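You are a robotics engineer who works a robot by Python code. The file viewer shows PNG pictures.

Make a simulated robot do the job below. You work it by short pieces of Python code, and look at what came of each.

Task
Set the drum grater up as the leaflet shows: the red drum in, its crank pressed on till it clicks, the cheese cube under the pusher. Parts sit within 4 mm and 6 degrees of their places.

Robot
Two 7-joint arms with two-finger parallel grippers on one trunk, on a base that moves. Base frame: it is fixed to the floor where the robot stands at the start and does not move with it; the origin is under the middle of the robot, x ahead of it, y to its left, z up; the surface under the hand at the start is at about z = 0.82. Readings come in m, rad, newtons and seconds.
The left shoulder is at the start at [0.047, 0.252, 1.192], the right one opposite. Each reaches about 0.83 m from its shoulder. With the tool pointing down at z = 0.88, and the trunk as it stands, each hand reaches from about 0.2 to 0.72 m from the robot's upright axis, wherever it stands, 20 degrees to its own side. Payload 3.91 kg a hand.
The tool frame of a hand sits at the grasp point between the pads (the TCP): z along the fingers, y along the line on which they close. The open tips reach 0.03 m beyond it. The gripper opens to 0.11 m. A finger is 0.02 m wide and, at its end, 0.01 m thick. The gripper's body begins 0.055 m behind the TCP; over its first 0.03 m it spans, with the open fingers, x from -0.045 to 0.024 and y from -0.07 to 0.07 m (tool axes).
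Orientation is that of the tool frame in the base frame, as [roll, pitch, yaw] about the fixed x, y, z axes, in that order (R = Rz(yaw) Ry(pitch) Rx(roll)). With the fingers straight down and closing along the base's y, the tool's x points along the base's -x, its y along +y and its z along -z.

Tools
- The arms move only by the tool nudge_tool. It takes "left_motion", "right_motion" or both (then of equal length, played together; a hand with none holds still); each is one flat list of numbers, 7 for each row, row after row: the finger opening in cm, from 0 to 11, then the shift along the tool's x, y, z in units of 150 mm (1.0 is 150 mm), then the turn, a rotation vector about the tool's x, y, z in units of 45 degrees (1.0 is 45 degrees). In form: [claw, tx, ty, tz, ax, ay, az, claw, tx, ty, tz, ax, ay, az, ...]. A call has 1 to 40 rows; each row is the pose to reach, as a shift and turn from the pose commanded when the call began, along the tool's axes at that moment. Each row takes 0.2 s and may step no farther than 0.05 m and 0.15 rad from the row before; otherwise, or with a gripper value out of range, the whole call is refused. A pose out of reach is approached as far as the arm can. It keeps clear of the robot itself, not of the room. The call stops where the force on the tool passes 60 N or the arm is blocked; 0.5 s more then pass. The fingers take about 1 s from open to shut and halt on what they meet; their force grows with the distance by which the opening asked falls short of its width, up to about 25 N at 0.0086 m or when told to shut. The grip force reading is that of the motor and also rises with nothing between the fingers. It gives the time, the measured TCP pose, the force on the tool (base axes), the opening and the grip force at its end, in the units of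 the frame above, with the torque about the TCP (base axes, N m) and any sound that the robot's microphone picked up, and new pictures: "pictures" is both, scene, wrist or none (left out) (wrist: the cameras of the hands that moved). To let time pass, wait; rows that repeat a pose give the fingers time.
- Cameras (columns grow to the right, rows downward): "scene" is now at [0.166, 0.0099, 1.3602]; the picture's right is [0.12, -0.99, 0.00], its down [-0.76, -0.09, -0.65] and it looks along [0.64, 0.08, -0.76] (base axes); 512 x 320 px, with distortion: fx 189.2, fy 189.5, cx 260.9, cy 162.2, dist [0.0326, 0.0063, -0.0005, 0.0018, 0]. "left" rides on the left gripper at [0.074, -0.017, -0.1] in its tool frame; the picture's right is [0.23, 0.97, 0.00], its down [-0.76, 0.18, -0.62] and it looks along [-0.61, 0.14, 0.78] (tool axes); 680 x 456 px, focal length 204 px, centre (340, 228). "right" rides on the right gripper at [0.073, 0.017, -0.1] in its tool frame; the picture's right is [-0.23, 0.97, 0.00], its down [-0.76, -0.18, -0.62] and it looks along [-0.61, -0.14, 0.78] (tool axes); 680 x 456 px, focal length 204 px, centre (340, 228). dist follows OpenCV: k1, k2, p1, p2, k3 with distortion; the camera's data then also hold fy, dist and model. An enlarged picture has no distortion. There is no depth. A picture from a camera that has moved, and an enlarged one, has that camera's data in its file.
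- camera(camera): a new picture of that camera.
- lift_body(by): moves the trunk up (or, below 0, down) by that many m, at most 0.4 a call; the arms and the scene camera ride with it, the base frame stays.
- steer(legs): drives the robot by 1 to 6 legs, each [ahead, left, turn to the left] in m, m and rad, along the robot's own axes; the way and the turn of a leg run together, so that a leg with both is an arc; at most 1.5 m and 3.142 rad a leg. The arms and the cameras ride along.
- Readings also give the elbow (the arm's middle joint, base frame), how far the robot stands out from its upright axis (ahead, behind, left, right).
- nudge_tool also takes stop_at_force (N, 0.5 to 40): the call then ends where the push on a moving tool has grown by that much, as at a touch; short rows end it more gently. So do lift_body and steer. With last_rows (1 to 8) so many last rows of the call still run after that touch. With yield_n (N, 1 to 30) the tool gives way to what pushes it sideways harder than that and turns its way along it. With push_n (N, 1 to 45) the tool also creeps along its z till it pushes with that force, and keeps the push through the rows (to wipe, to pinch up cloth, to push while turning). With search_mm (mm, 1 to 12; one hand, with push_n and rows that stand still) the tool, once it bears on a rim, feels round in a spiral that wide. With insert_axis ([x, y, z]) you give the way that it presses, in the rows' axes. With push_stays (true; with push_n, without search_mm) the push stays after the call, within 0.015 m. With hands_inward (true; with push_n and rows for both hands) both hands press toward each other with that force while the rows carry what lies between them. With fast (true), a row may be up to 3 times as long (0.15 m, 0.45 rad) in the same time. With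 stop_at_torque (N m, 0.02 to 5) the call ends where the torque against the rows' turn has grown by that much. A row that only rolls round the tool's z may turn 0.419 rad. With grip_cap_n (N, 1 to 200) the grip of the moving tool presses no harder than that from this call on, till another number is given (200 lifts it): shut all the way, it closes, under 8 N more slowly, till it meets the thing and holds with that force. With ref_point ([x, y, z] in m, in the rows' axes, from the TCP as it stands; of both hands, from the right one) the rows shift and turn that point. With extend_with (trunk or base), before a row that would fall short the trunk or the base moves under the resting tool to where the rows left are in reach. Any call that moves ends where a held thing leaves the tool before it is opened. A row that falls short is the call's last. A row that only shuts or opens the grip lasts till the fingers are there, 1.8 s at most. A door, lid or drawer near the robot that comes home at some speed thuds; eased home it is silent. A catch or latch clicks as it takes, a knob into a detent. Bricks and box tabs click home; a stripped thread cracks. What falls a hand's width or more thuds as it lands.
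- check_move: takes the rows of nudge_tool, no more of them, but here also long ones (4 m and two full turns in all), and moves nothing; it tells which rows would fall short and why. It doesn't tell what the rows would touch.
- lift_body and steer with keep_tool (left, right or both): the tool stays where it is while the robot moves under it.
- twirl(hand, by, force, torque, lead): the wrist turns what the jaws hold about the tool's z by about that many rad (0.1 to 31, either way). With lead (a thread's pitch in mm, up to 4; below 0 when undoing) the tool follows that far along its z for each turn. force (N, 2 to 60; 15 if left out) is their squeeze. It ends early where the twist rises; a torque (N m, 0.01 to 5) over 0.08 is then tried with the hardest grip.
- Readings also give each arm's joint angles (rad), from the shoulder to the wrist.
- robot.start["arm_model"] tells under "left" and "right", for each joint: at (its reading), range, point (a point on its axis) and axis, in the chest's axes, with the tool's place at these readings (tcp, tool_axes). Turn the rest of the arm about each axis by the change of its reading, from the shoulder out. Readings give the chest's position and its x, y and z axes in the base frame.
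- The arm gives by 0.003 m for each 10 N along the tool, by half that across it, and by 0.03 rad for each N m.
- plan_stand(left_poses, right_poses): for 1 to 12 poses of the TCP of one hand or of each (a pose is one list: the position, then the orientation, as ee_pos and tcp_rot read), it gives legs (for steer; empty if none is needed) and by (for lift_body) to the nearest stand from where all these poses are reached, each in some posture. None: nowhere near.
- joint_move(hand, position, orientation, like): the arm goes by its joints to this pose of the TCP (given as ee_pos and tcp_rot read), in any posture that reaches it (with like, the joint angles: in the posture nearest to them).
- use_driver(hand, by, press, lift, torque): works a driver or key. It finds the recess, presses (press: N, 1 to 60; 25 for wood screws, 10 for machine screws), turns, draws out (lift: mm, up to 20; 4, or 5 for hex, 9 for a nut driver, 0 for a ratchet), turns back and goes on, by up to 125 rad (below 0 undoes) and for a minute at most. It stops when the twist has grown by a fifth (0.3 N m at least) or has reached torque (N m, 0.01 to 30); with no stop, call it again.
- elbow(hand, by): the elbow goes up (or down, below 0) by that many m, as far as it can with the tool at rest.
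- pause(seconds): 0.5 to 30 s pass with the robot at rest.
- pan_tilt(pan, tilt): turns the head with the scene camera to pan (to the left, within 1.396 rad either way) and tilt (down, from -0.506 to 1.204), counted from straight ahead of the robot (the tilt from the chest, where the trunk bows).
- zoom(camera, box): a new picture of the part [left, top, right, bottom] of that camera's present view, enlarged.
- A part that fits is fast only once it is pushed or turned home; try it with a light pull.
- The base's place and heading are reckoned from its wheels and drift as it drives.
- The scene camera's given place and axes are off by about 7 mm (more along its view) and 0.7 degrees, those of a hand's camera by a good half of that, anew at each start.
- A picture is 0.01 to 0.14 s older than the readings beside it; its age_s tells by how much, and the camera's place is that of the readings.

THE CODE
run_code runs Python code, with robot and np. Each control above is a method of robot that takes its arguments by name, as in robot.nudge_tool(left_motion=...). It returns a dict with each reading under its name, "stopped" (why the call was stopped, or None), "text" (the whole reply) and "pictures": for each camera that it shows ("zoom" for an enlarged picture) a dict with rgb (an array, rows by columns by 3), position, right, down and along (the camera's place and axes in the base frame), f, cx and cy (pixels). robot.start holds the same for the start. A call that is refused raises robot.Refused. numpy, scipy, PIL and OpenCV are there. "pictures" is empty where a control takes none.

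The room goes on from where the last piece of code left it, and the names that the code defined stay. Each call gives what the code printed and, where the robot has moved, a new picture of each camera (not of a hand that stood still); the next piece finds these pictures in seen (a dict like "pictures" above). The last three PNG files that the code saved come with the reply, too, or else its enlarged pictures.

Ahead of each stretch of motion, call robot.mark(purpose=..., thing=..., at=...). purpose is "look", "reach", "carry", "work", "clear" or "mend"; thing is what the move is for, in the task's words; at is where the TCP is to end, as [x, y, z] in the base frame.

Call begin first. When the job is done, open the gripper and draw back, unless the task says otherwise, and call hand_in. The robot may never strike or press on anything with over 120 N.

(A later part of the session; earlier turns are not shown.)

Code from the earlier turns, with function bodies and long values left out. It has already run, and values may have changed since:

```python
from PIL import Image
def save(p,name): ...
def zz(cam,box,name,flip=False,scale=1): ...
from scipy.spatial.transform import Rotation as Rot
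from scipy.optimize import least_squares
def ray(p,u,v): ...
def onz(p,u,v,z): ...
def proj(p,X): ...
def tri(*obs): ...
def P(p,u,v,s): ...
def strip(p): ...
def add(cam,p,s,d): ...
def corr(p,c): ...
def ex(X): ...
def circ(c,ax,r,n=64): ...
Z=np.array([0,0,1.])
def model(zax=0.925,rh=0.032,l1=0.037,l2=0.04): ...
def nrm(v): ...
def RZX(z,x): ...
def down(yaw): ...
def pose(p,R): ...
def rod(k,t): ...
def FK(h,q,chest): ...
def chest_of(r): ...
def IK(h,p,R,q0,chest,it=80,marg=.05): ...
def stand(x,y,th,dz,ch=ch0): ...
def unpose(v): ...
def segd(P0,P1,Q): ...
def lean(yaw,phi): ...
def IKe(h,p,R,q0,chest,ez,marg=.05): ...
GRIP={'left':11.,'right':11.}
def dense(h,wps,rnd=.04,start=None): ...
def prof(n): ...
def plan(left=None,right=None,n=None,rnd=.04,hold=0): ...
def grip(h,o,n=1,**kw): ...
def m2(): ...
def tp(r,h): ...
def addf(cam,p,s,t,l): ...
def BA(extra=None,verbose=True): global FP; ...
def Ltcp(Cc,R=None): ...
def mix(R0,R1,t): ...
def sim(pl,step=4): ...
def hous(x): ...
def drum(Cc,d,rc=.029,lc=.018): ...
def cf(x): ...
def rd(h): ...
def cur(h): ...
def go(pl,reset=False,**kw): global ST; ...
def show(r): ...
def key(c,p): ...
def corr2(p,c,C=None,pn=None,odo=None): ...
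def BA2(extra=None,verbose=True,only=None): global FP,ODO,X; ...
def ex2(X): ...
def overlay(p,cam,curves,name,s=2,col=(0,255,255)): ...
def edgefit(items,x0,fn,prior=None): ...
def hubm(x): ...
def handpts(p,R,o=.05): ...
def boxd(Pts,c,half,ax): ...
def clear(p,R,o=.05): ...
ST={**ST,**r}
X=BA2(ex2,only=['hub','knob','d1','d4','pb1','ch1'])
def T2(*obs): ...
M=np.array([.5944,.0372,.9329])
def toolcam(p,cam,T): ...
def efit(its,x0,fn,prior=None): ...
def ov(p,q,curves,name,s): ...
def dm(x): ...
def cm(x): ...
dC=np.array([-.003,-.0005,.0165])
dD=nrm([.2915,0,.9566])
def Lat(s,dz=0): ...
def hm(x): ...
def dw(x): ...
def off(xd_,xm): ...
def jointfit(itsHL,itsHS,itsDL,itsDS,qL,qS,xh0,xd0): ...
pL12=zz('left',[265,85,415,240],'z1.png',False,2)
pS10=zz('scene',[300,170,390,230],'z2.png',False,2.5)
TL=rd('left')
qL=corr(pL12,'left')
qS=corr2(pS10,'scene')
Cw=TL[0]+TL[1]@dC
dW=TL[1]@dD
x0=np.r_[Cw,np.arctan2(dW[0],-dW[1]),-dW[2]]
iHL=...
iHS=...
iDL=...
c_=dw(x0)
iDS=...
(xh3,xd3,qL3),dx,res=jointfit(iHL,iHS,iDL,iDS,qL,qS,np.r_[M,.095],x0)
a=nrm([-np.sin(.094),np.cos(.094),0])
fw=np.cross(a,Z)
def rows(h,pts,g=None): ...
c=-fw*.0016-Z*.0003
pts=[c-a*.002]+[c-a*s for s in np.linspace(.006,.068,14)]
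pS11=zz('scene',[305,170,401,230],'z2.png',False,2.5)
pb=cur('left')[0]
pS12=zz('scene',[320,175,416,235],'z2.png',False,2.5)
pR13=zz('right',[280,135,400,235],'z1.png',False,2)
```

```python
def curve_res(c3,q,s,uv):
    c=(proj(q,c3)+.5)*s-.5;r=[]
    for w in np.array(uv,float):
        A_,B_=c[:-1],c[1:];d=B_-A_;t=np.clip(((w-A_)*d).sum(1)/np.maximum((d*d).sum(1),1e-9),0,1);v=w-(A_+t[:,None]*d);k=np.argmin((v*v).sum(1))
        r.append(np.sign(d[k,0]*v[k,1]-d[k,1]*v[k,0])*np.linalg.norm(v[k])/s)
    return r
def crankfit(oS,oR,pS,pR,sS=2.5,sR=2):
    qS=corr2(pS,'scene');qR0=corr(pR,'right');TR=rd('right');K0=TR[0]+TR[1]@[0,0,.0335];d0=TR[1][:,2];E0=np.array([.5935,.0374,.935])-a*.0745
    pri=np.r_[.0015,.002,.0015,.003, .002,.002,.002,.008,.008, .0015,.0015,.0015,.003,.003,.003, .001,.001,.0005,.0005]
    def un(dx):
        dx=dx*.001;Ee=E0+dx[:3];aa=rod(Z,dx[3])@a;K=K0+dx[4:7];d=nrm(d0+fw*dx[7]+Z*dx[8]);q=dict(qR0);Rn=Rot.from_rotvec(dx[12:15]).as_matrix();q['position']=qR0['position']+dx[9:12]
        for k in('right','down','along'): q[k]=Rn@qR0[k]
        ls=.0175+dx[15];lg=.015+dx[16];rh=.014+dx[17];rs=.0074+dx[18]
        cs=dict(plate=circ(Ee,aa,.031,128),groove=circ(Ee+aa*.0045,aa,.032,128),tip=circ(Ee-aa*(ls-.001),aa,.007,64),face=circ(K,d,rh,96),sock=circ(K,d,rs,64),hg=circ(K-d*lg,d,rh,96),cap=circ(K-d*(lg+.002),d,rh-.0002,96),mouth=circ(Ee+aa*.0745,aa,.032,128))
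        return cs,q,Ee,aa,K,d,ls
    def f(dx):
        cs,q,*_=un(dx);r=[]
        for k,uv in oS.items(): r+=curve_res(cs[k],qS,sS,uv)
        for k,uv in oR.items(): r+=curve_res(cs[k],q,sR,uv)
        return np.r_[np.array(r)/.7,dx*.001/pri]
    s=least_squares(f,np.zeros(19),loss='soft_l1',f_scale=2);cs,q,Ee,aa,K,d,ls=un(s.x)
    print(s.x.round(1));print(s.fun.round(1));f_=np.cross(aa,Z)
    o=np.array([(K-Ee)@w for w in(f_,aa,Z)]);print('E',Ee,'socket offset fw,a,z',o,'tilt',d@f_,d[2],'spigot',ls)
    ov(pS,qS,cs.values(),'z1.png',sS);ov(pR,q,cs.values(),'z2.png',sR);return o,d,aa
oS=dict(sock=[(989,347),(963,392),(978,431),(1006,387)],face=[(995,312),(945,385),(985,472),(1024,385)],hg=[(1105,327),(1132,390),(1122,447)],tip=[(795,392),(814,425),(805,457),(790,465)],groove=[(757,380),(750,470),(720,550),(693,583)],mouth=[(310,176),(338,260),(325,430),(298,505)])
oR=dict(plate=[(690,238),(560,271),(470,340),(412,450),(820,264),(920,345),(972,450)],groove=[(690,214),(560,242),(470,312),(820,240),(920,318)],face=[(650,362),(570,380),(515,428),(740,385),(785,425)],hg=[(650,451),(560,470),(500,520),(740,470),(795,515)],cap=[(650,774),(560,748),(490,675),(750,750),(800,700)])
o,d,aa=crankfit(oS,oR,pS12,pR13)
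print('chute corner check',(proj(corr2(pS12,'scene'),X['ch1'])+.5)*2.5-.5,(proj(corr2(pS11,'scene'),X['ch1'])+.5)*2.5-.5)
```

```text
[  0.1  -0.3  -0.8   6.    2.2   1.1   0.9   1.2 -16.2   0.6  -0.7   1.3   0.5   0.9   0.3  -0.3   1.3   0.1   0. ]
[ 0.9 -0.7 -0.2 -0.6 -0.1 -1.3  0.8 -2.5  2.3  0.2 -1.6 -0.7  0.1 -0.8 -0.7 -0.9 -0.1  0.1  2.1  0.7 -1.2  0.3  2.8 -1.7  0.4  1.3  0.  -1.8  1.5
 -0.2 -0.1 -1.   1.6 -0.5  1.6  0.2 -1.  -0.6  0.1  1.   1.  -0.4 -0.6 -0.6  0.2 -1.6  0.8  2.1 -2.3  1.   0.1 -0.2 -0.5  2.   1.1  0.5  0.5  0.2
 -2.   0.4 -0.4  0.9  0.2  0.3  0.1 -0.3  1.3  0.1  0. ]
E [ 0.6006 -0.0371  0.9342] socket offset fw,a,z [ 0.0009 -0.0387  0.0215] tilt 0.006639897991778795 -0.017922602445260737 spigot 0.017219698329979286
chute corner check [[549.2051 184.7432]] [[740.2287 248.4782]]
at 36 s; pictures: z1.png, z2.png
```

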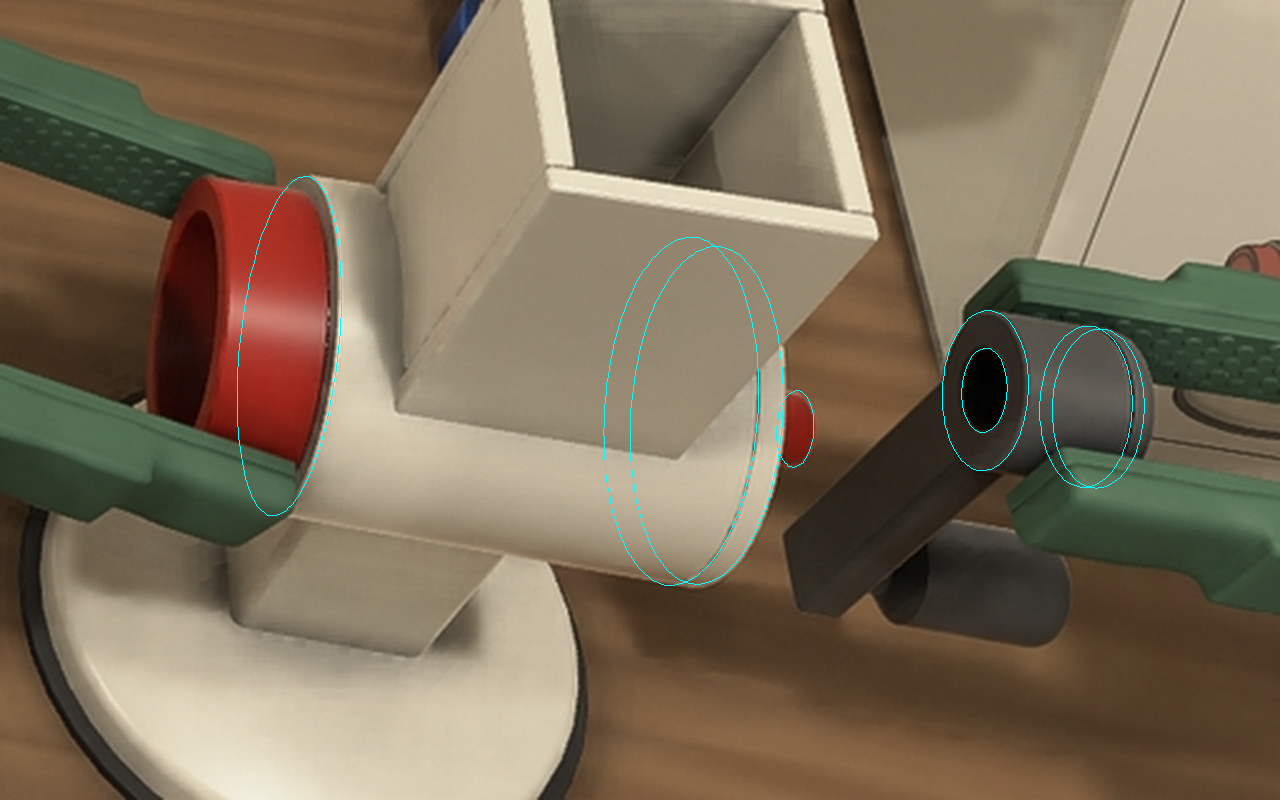

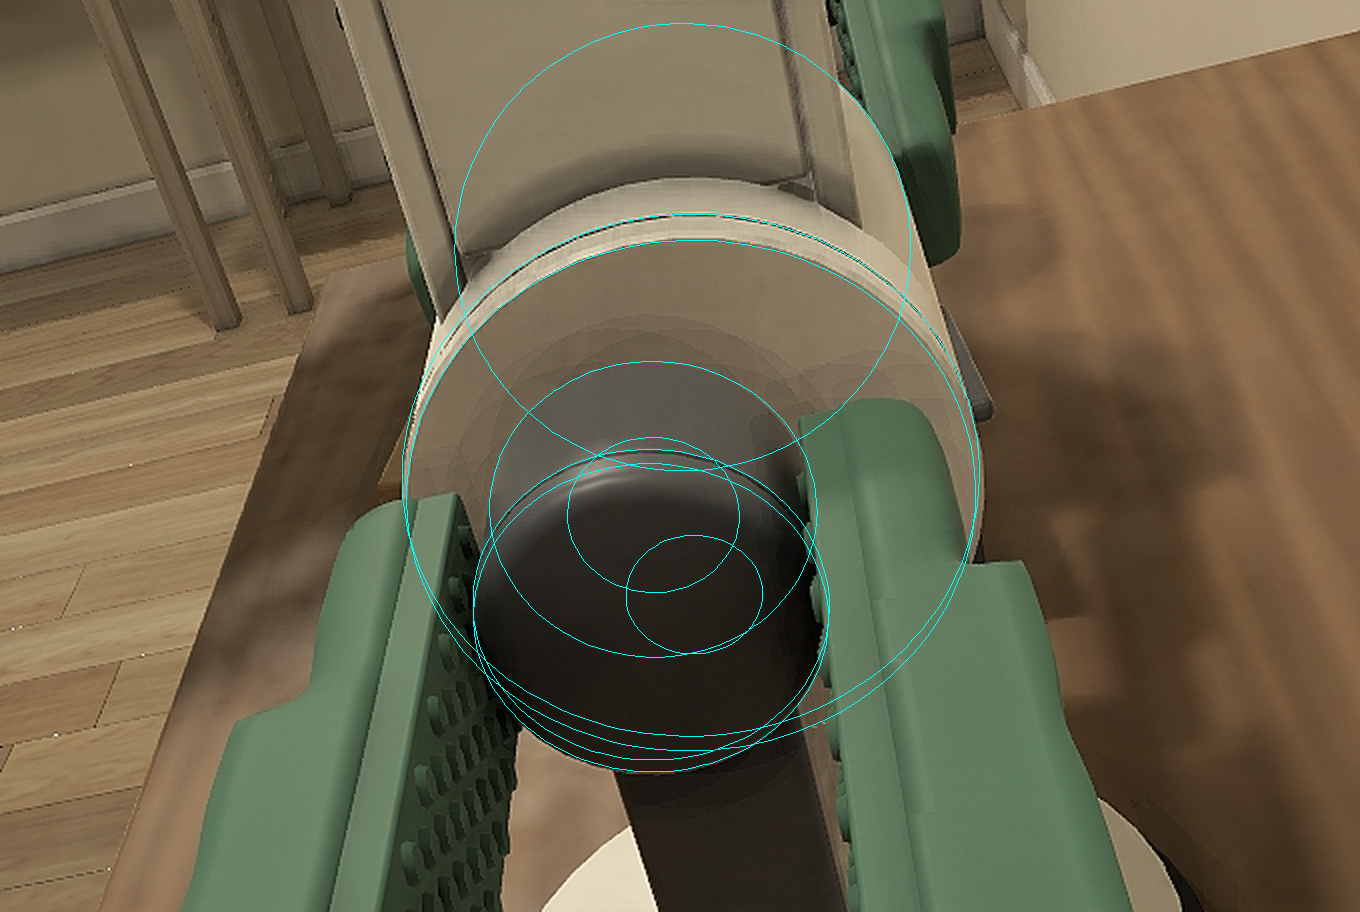

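```python
p_,R_=cur('right');tgt=p_-fw*.0009+a*(.0387-.0205)-Z*.0215
robot.mark(purpose='carry',thing='crank onto the drum spigot',at=list(map(float,tgt)))
r=go(plan(right=[(p_+(tgt-p_)*.5-a*.002-Z*.002,R_),(tgt,R_)],n=4,rnd=.01),pictures='wrist')
pS13=zz('scene',[340,185,426,239],'z2.png',False,2.5)
pR14=zz('right',[280,115,400,235],'z1.png',False,2)
```

```text
left read-pred [-0.0001  0.      0.    ] [0. 0. 0.]
right read-pred [-0.0001 -0.0006  0.0025] [-0.002 -0.003 -0.001]
stopped: None
clock: 37.7
left_ee_pos: [0.5888, 0.0711, 0.9415]
left_tcp_rot: [3.138, -1.272, -1.47]
left_contact_force: [-0.4, 0.2, 0.3]
left_wrist_torque: [0.05, 0.0, 0.0]
left_opening: 0.0569
left_finger_force: 24.8
left_joint angles: [1.508, 0.372, -1.609, 1.628, 2.318, -0.37, 1.904]
left_elbow: [0.4149, 0.5093, 1.0609]
right_ee_pos: [0.6041, -0.0929, 0.9366]
right_tcp_rot: [2.24, -1.565, 2.565]
right_contact_force: [0.2, -0.9, -0.3]
right_wrist_torque: [0.02, -0.01, -0.01]
right_opening: 0.0272
right_finger_force: 25.2
right_joint angles: [1.688, 1.194, -2.079, 1.604, 0.258, 1.148, -2.388]
right_elbow: [0.4266, -0.3982, 1.1437]
robot x, y, heading: [0.1421, 0.1135, 0.176]
at 38 s; pictures: scene, right, z2.png, z1.png
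```

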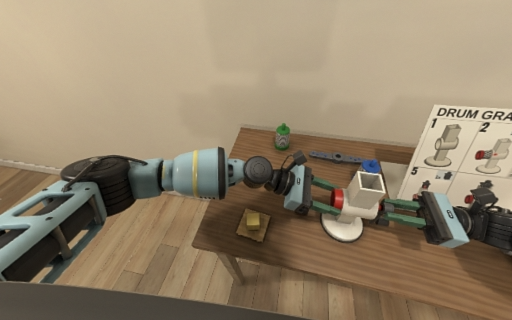

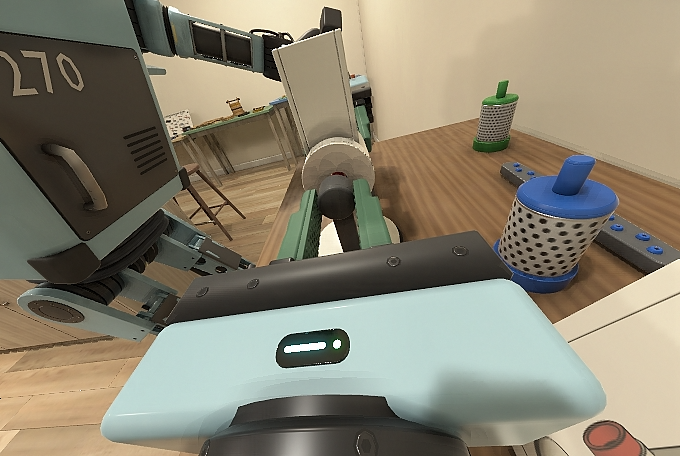

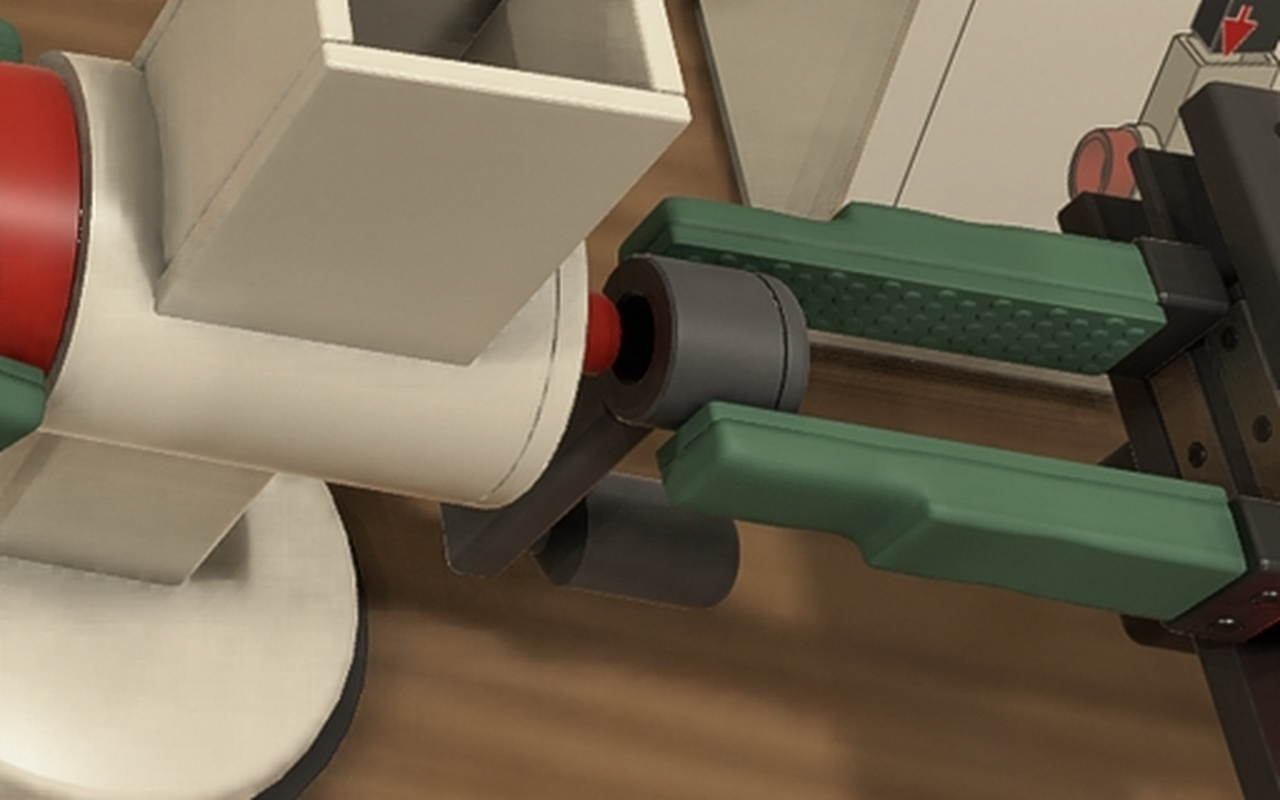

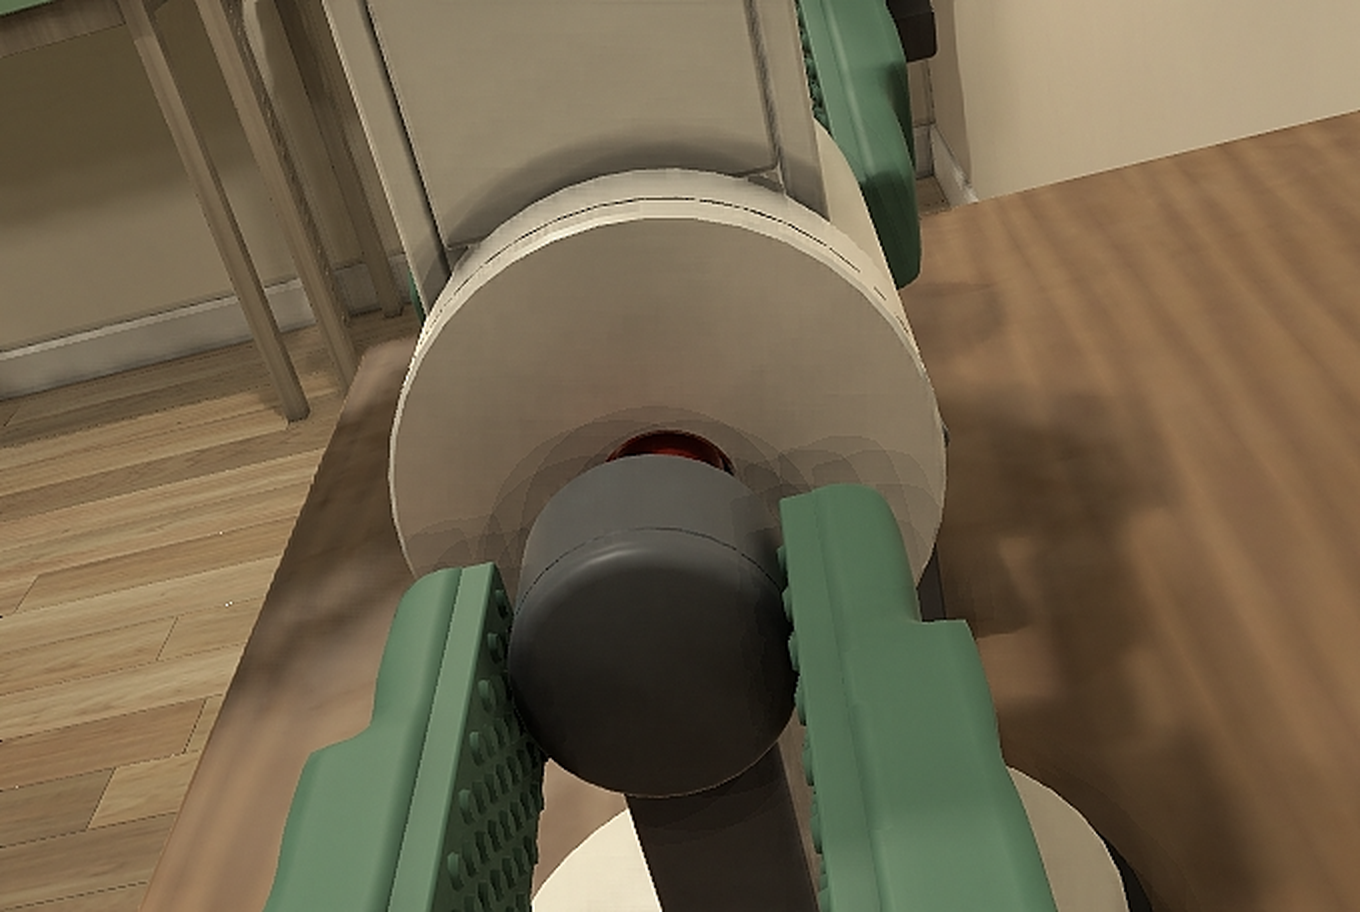

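```python
oS=dict(sock=[(635,292),(656,335),(645,372),(628,383)],face=[(642,254),(678,330),(660,400),(632,422),(613,280)],hg=[(762,274),(787,340),(778,405)],tip=[(598,293),(621,325),(614,362),(595,376)],groove=[(558,275),(548,370),(515,460),(480,501)],mouth=[(62,52),(93,150),(82,290),(50,400)])
oR=dict(plate=[(670,218),(550,245),(460,310),(410,400),(395,480),(790,238),(880,302),(935,400),(943,490)],groove=[(670,198),(550,222),(470,280),(790,218),(860,270)],face=[(655,454),(590,467),(545,505),(730,473),(770,508)],hg=[(655,528),(585,541),(535,580),(730,546),(770,578)],cap=[(655,796),(580,775),(520,710),(740,772),(785,725)])
o,d,aa=crankfit(oS,oR,pS13,pR14)
```

```text
[ -0.    0.   -0.3   2.    0.4   1.7  -0.1   6.2 -10.    0.1   1.2  -0.8   0.8   0.   -0.3   0.2   1.4  -0.2   0. ]
[ 0.7 -0.7 -1.6  0.5  0.2  0.7 -0.5 -0.5 -1.4  1.6 -0.1 -0.  -1.  -0.3 -0.1  1.2  0.8 -0.3 -0.8  0.8 -0.1  0.1 -0.7  1.1 -0.4  0.1 -0.5  0.9 -1.4
 -3.7 -2.9 -0.5  1.8  1.9  0.3  1.8 -1.6  2.8  1.1 -0.8 -0.5  0.7  0.4  0.1 -1.  -0.2 -0.4  0.4 -1.7  0.1  1.7 -0.6  0.6 -0.   0.  -0.2  0.7  0.2
  0.8 -0.   0.8 -1.2  0.1  0.8 -0.5  0.3  0.  -0.1  0.2  1.4 -0.4  0. ]
E [ 0.6005 -0.0367  0.9347] socket offset fw,a,z [-0.0011 -0.0211  0.0017] tilt 0.009639359216008007 -0.013585589413636582 spigot 0.017684680982543194
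at 38 s; pictures: z1.png, z2.png
```

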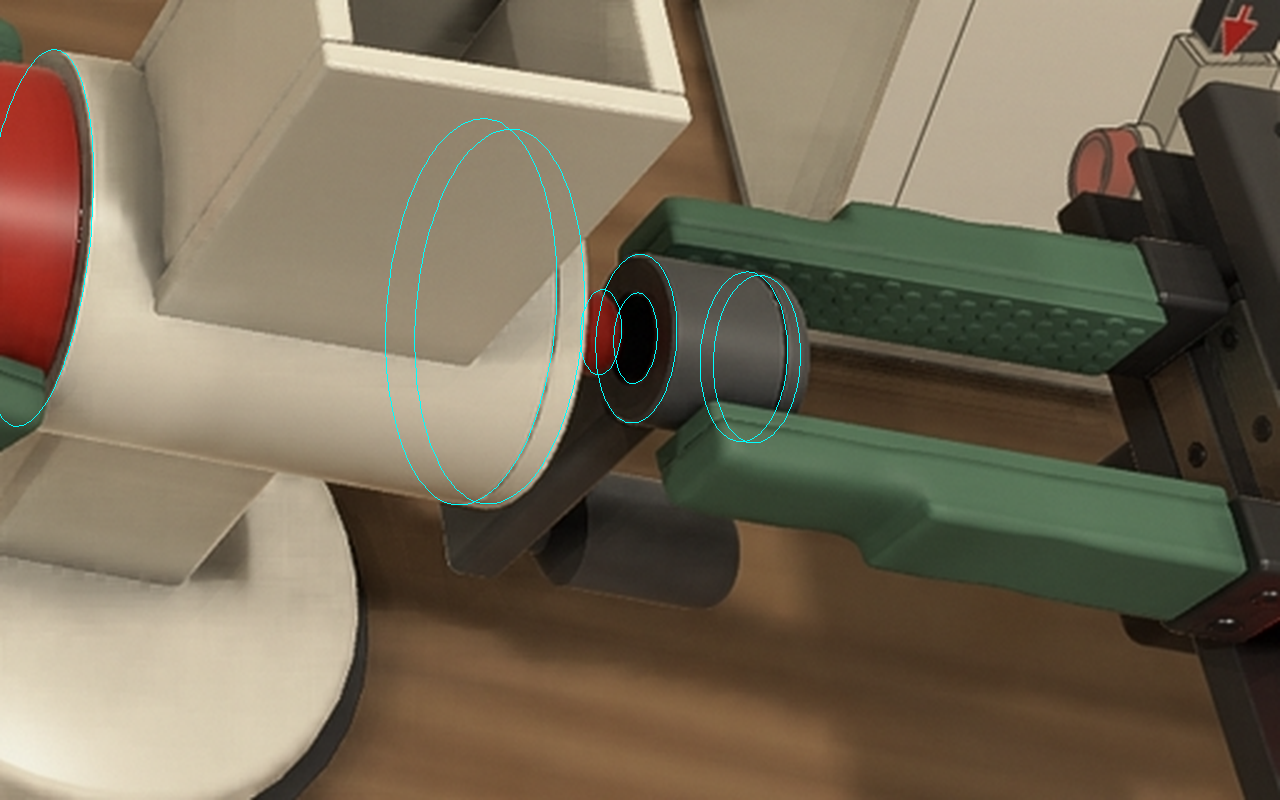

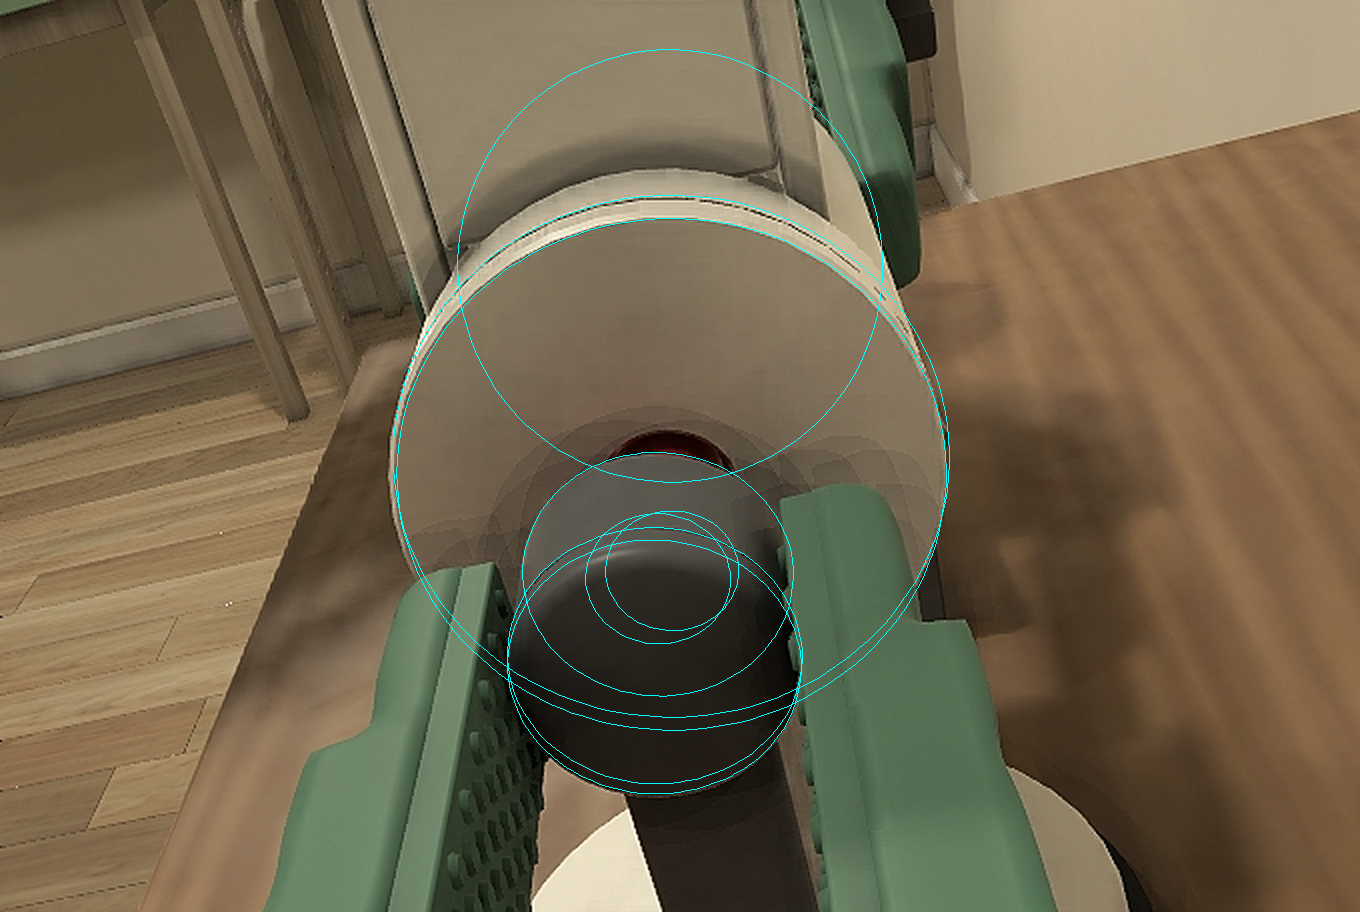

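```python
robot.mark(purpose='work',thing='crank (press on till it clicks)',at=list(map(float,cur('right')[0]+a*.02)))
c=fw*.0008-Z*.0013;pb=cur('right')[0];pbl=rd('left')[0]
pts=[c+a*.001]+[c+a*s for s in np.arange(.003,.0205,.0017)]
r=go(rows('right',pts),stop_at_force=4,pictures='both')
print('moved',(cur('right')[0]-pb)@a,(rd('left')[0]-pbl)@a)
pS14=zz('scene',[325,182,411,236],'z2.png',False,2.5)
pR15=zz('right',[280,115,400,235],'z1.png',False,1.5)
```

```text
left read-pred [-0.0001  0.0016 -0.0006] [-0.  0.  0.]
right read-pred [ 0.0019 -0.0155 -0.0014] [-0.    -0.    -0.003]
stopped: stopped in row 5 (right hand): the force on the tool changed by as much as was asked; the commanded pose now lies on the row's line, as far along as the tool got
clock: 39.2
left_ee_pos: [0.5888, 0.0727, 0.9409]
left_tcp_rot: [3.138, -1.272, -1.47]
left_contact_force: [-0.7, 0.5, 0.1]
left_wrist_torque: [0.03, 0.02, -0.02]
left_opening: 0.0569
left_finger_force: 25.1
left_joint angles: [1.504, 0.375, -1.606, 1.628, 2.318, -0.375, 1.902]
left_elbow: [0.4157, 0.5111, 1.06]
right_ee_pos: [0.605, -0.088, 0.9322]
right_tcp_rot: [2.194, -1.567, 2.609]
right_contact_force: [0.0, -0.6, 0.0]
right_wrist_torque: [0.0, 0.01, 0.02]
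right_opening: 0.0272
right_finger_force: 25.1
right_joint angles: [1.677, 1.176, -2.07, 1.593, 0.265, 1.143, -2.391]
right_elbow: [0.4307, -0.3964, 1.1384]
robot x, y, heading: [0.1421, 0.1135, 0.176]
stopped in row 5 (right hand): the force on the tool changed by as much as was asked; the commanded pose now lies on the row's line, as far along as the tool got
moved 0.0043781428998643165 0.0015929364034602688
at 39 s; pictures: scene, right, z2.png, z1.png
```

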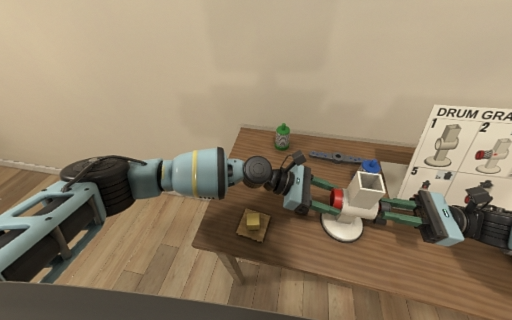

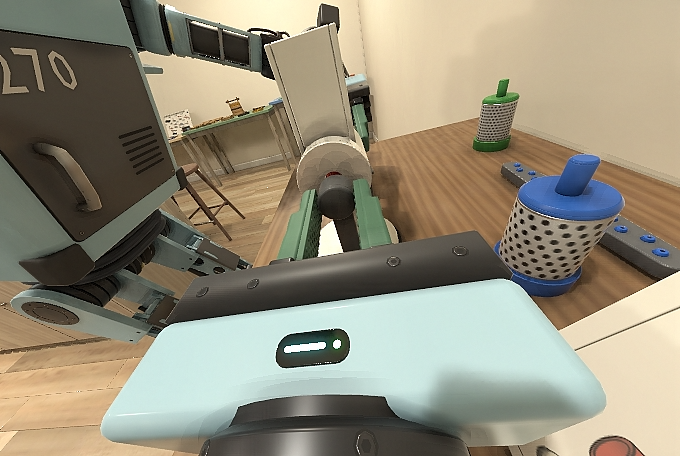

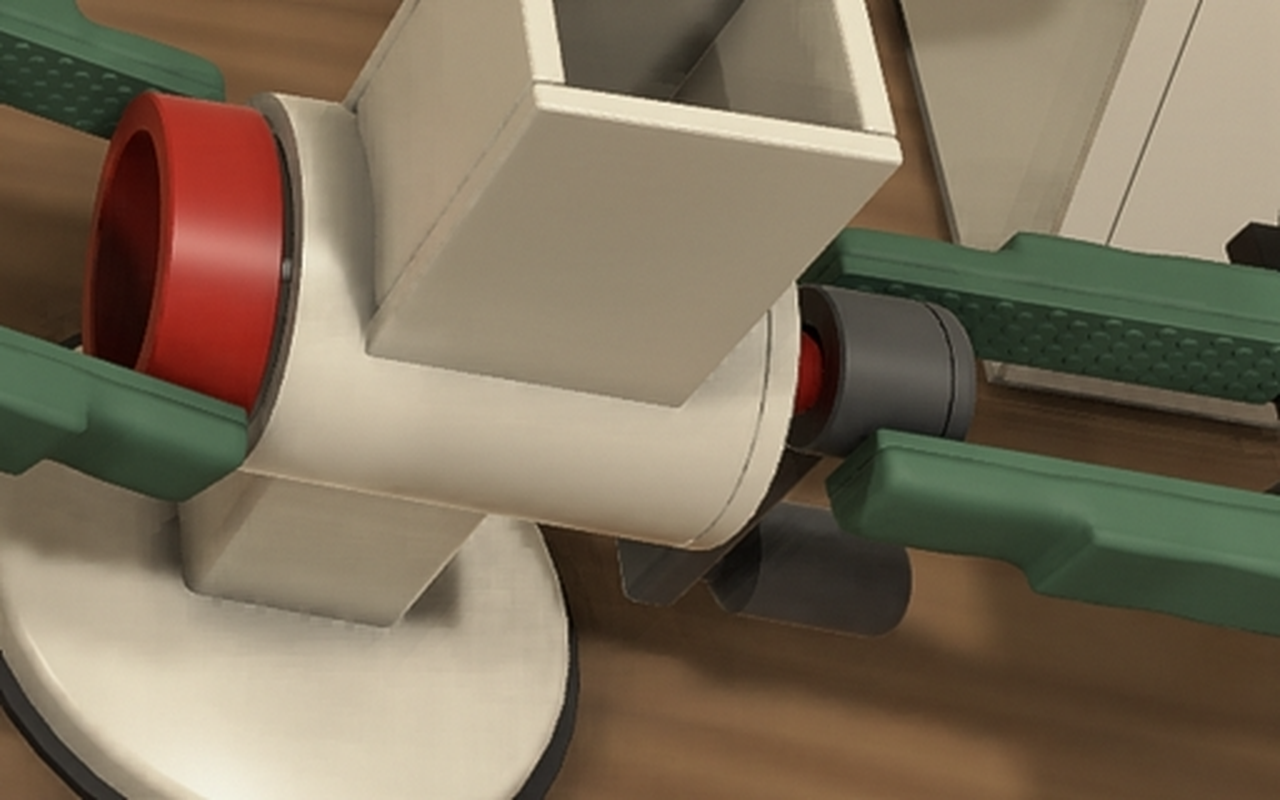

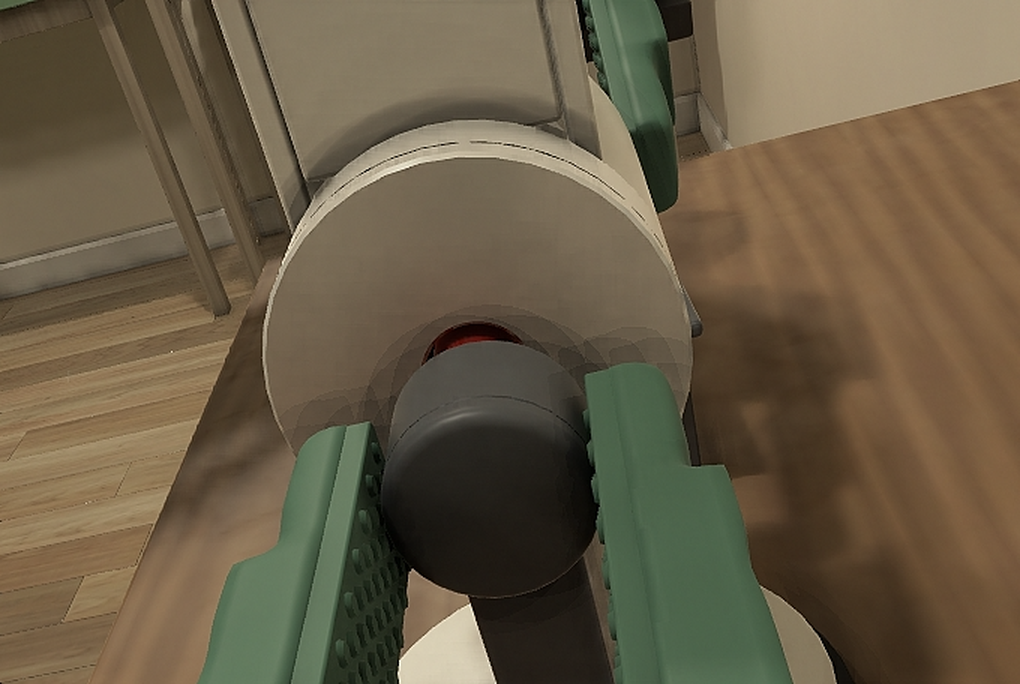

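```python
pR16=zz('right',[280,115,400,235],'z3.png',False,2)
pS15=zz('scene',[340,185,426,239],'z4.png',False,2.5)
im=Image.fromarray(pR16['rgb']).resize((1360,912),Image.LANCZOS);im.save('z1.png')
im=Image.fromarray(pS15['rgb']).resize((1280,800),Image.LANCZOS);im.save('z2.png')
import os;os.remove('z3.png');os.remove('z4.png')
for h in('left','right'): print(h,FK(h,ST[h+'_joint angles'],chest_of(ST))[0])
print(FK('right',[1.688,1.194,-2.079,1.604,0.258,1.148,-2.388],chest_of(ST))[0],FK('right',[1.751,1.243,-2.093,1.613,0.232,1.182,-2.33],chest_of(ST))[0])
```

```text
left [0.5893 0.0726 0.9402]
right [ 0.6063 -0.087   0.9313]
[ 0.6033 -0.0923  0.9338] [ 0.607  -0.1095  0.9554]
at 39 s; pictures: z1.png, z2.png
```

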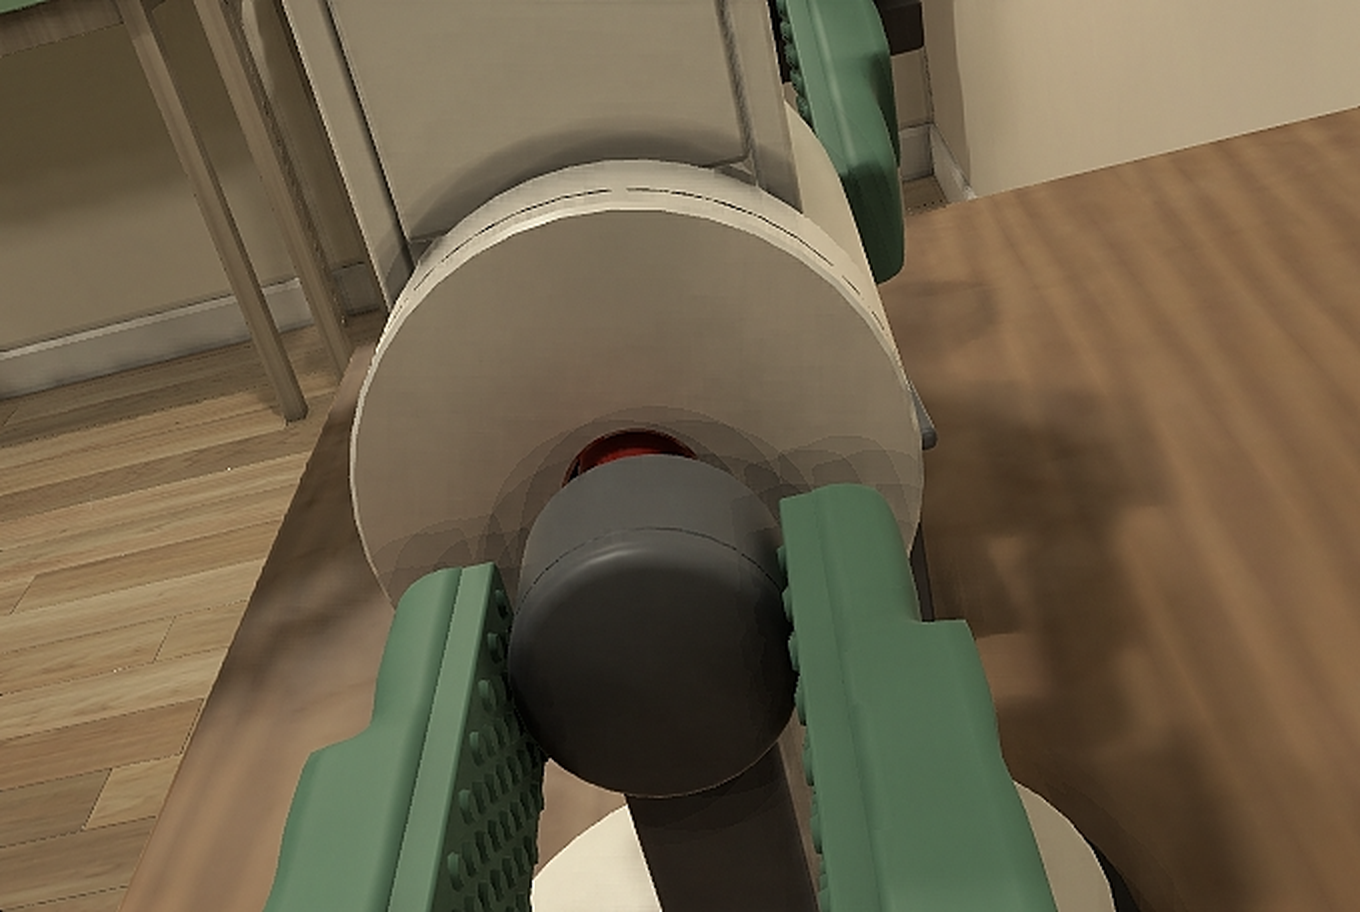

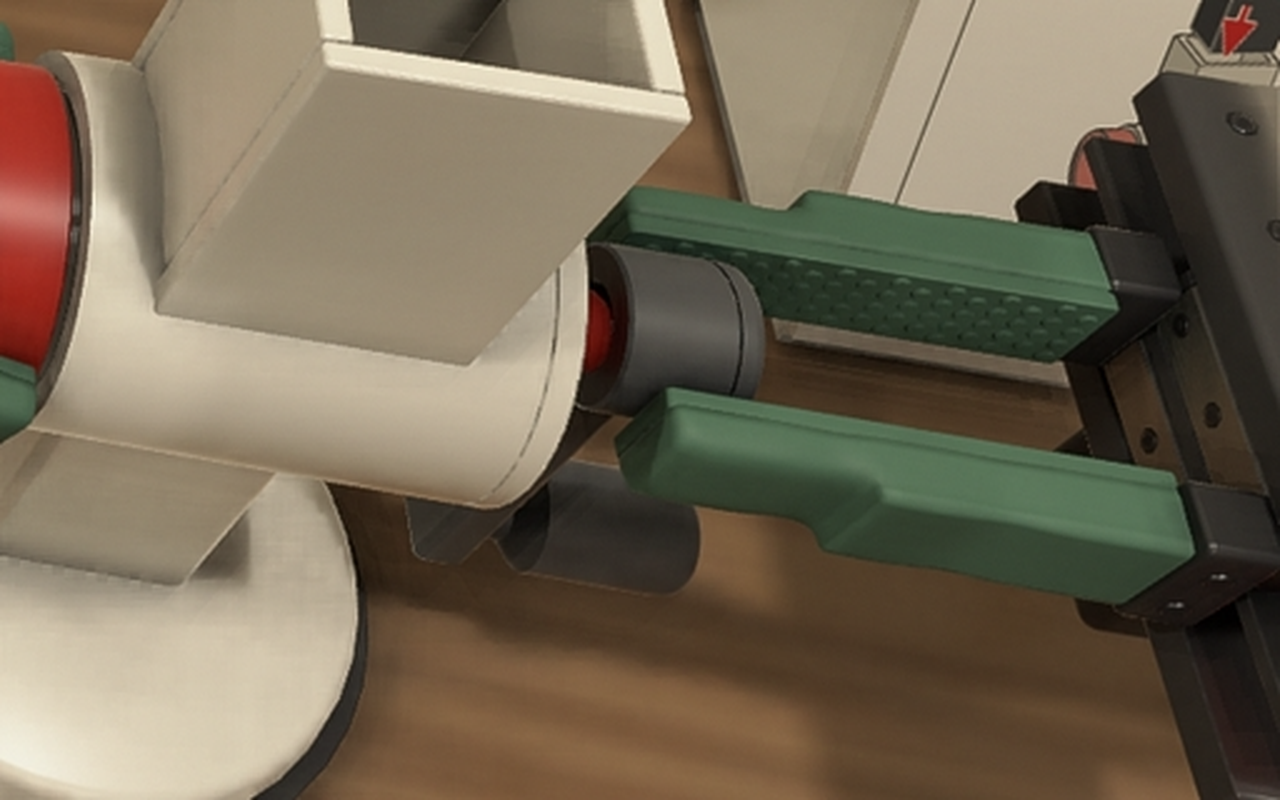

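```python
oS=dict(sock=[(592,282),(611,310),(612,340),(600,365)],face=[(600,244),(629,320),(612,390),(588,410)],hg=[(716,263),(743,328),(735,393)],groove=[(558,275),(548,370),(515,460),(480,501)],mouth=[(62,52),(93,150),(82,290),(50,400)])
oR=dict(plate=[(640,210),(520,235),(430,297),(372,390),(357,480),(760,232),(855,303),(910,400),(920,490)],groove=[(640,189),(520,212),(440,265),(760,209),(830,262)],face=[(655,454),(590,467),(545,505),(730,473),(770,508)],hg=[(655,528),(585,541),(535,580),(730,546),(770,578)],cap=[(655,796),(580,775),(520,710),(740,772),(785,725)])
o,d,aa=crankfit(oS,oR,pS15,pR16)
```

```text
[  0.1  -0.   -0.5   2.8   1.8   2.    1.    1.  -16.4  -0.1  -0.1   0.5   2.1   0.2  -1.3  -0.    1.9  -0.1   0.1]
[-0.2 -0.1  0.9 -0.1 -0.1 -0.9 -1.1 -0.4  0.6  0.2  0.7  0.8 -0.3 -0.8  0.9 -0.1  0.  -0.8  1.  -0.5  0.3  0.3 -0.1 -1.3 -3.2 -1.2 -0.1  1.2  1.3
  0.6  1.2 -2.6  2.8  1.3 -0.5 -0.4  0.7 -0.   0.1 -1.1 -0.4 -0.4  0.3 -1.4  0.4  1.7 -0.6  0.4  0.1 -0.  -0.3  0.9  0.9  1.   0.5  0.1 -2.  -0.1
 -0.1  0.3  0.7  0.1 -0.4 -0.   1.9 -0.3  0.1]
E [ 0.6006 -0.0368  0.9345] socket offset fw,a,z [ 0.0016 -0.016  -0.0014] tilt 0.007163994481303721 -0.018576470726332124 spigot 0.0175
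at 39 s; pictures: z1.png, z2.png
```

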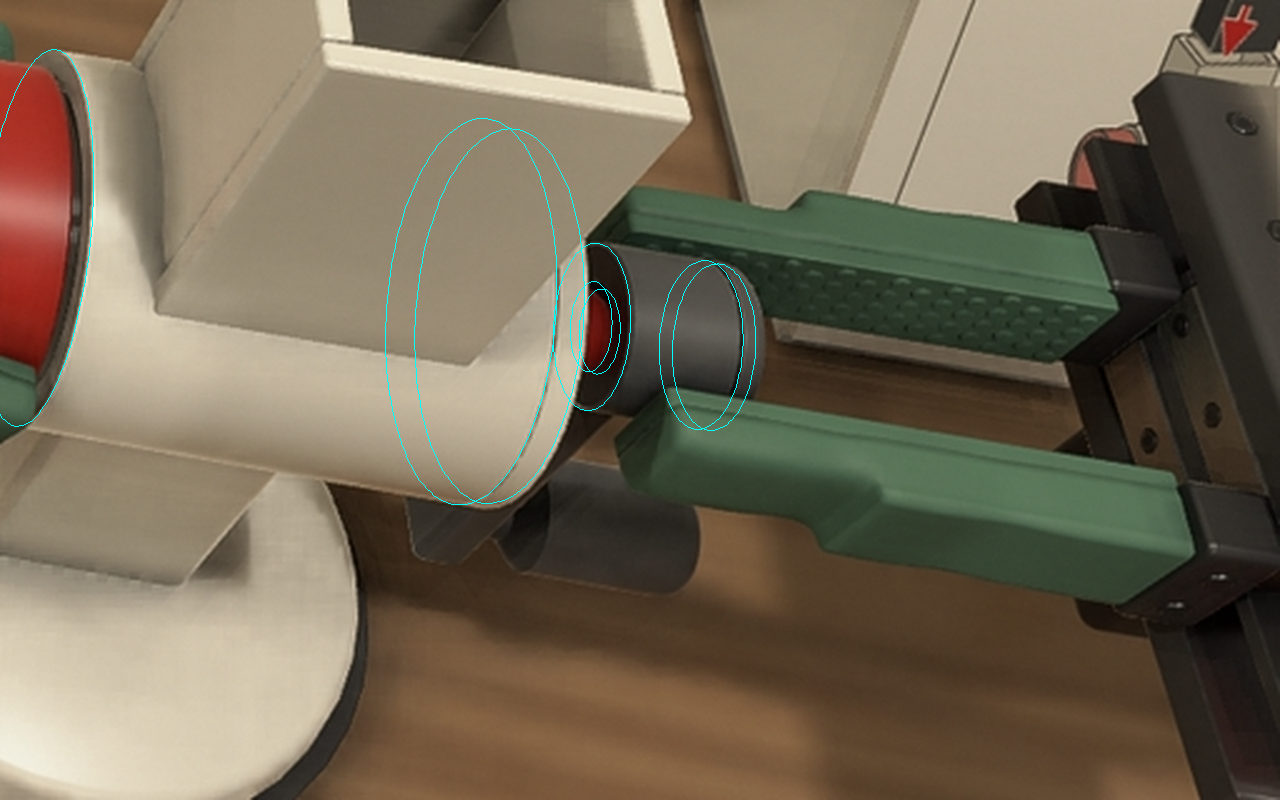

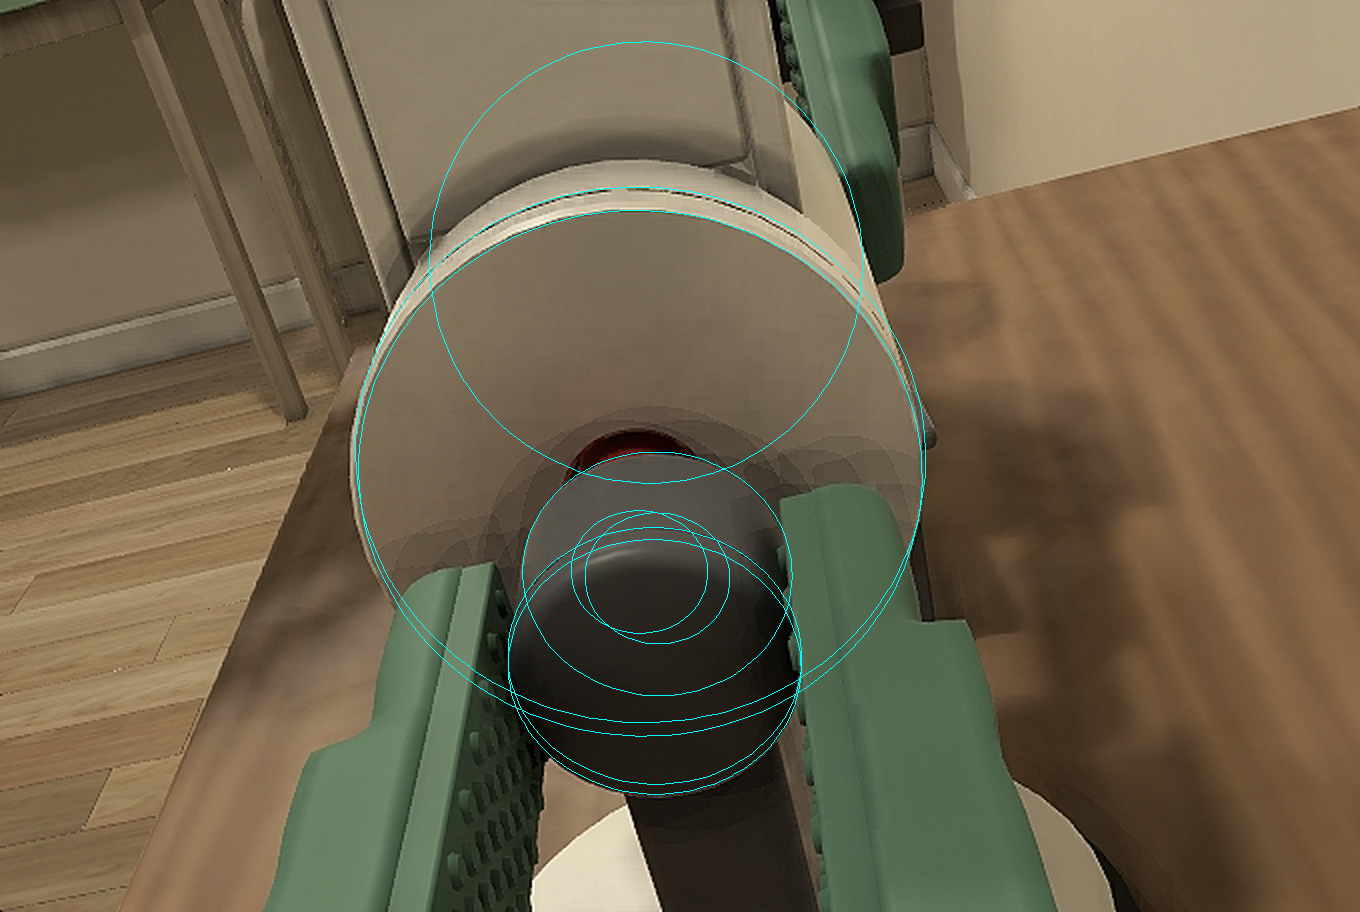

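```python
c=-fw*.0018+Z*.001;pb=FK('right',ST['right_joint angles'],chest_of(ST))[0];pbl=rd('left')[0]
pts=[c-a*.0003,c]+[c+a*s for s in np.arange(.001,.0151,.0014)]
r=go(rows('right',pts),stop_at_force=7,pictures='both')
dd=FK('right',ST['right_joint angles'],chest_of(ST))[0]-pb;print('moved',dd@fw,dd@a,dd[2],(rd('left')[0]-pbl)@a)
pS16=zz('scene',[325,182,411,236],'z2.png',False,2.5)
pR17=zz('right',[280,115,400,235],'z1.png',False,2)
```

```text
left read-pred [-0.      0.0014 -0.0003] [ 0.    -0.     0.002]
right read-pred [-0.0005  0.0012  0.0003] [-0.003 -0.002  0.003]
stopped: None
clock: 42.1
left_ee_pos: [0.5888, 0.073, 0.941]
left_tcp_rot: [3.139, -1.272, -1.469]
left_contact_force: [-1.1, 1.1, 1.0]
left_wrist_torque: [0.1, 0.0, -0.05]
left_opening: 0.0569
left_finger_force: 25.3
left_joint angles: [1.506, 0.375, -1.607, 1.628, 2.318, -0.377, 1.902]
left_elbow: [0.4157, 0.5111, 1.06]
right_ee_pos: [0.6013, -0.072, 0.9335]
right_tcp_rot: [2.43, -1.564, 2.376]
right_contact_force: [0.2, -0.9, -0.2]
right_wrist_torque: [-0.04, 0.04, 0.02]
right_opening: 0.0272
right_finger_force: 25.6
right_joint angles: [1.669, 1.168, -2.054, 1.63, 0.269, 1.094, -2.396]
right_elbow: [0.4309, -0.3973, 1.1372]
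robot x, y, heading: [0.1421, 0.1134, 0.176]
moved -0.0016317222213981626 0.014772561635931233 0.0011839144215207709 0.00029867557564879435
at 42 s; pictures: scene, right, z2.png, z1.png
```

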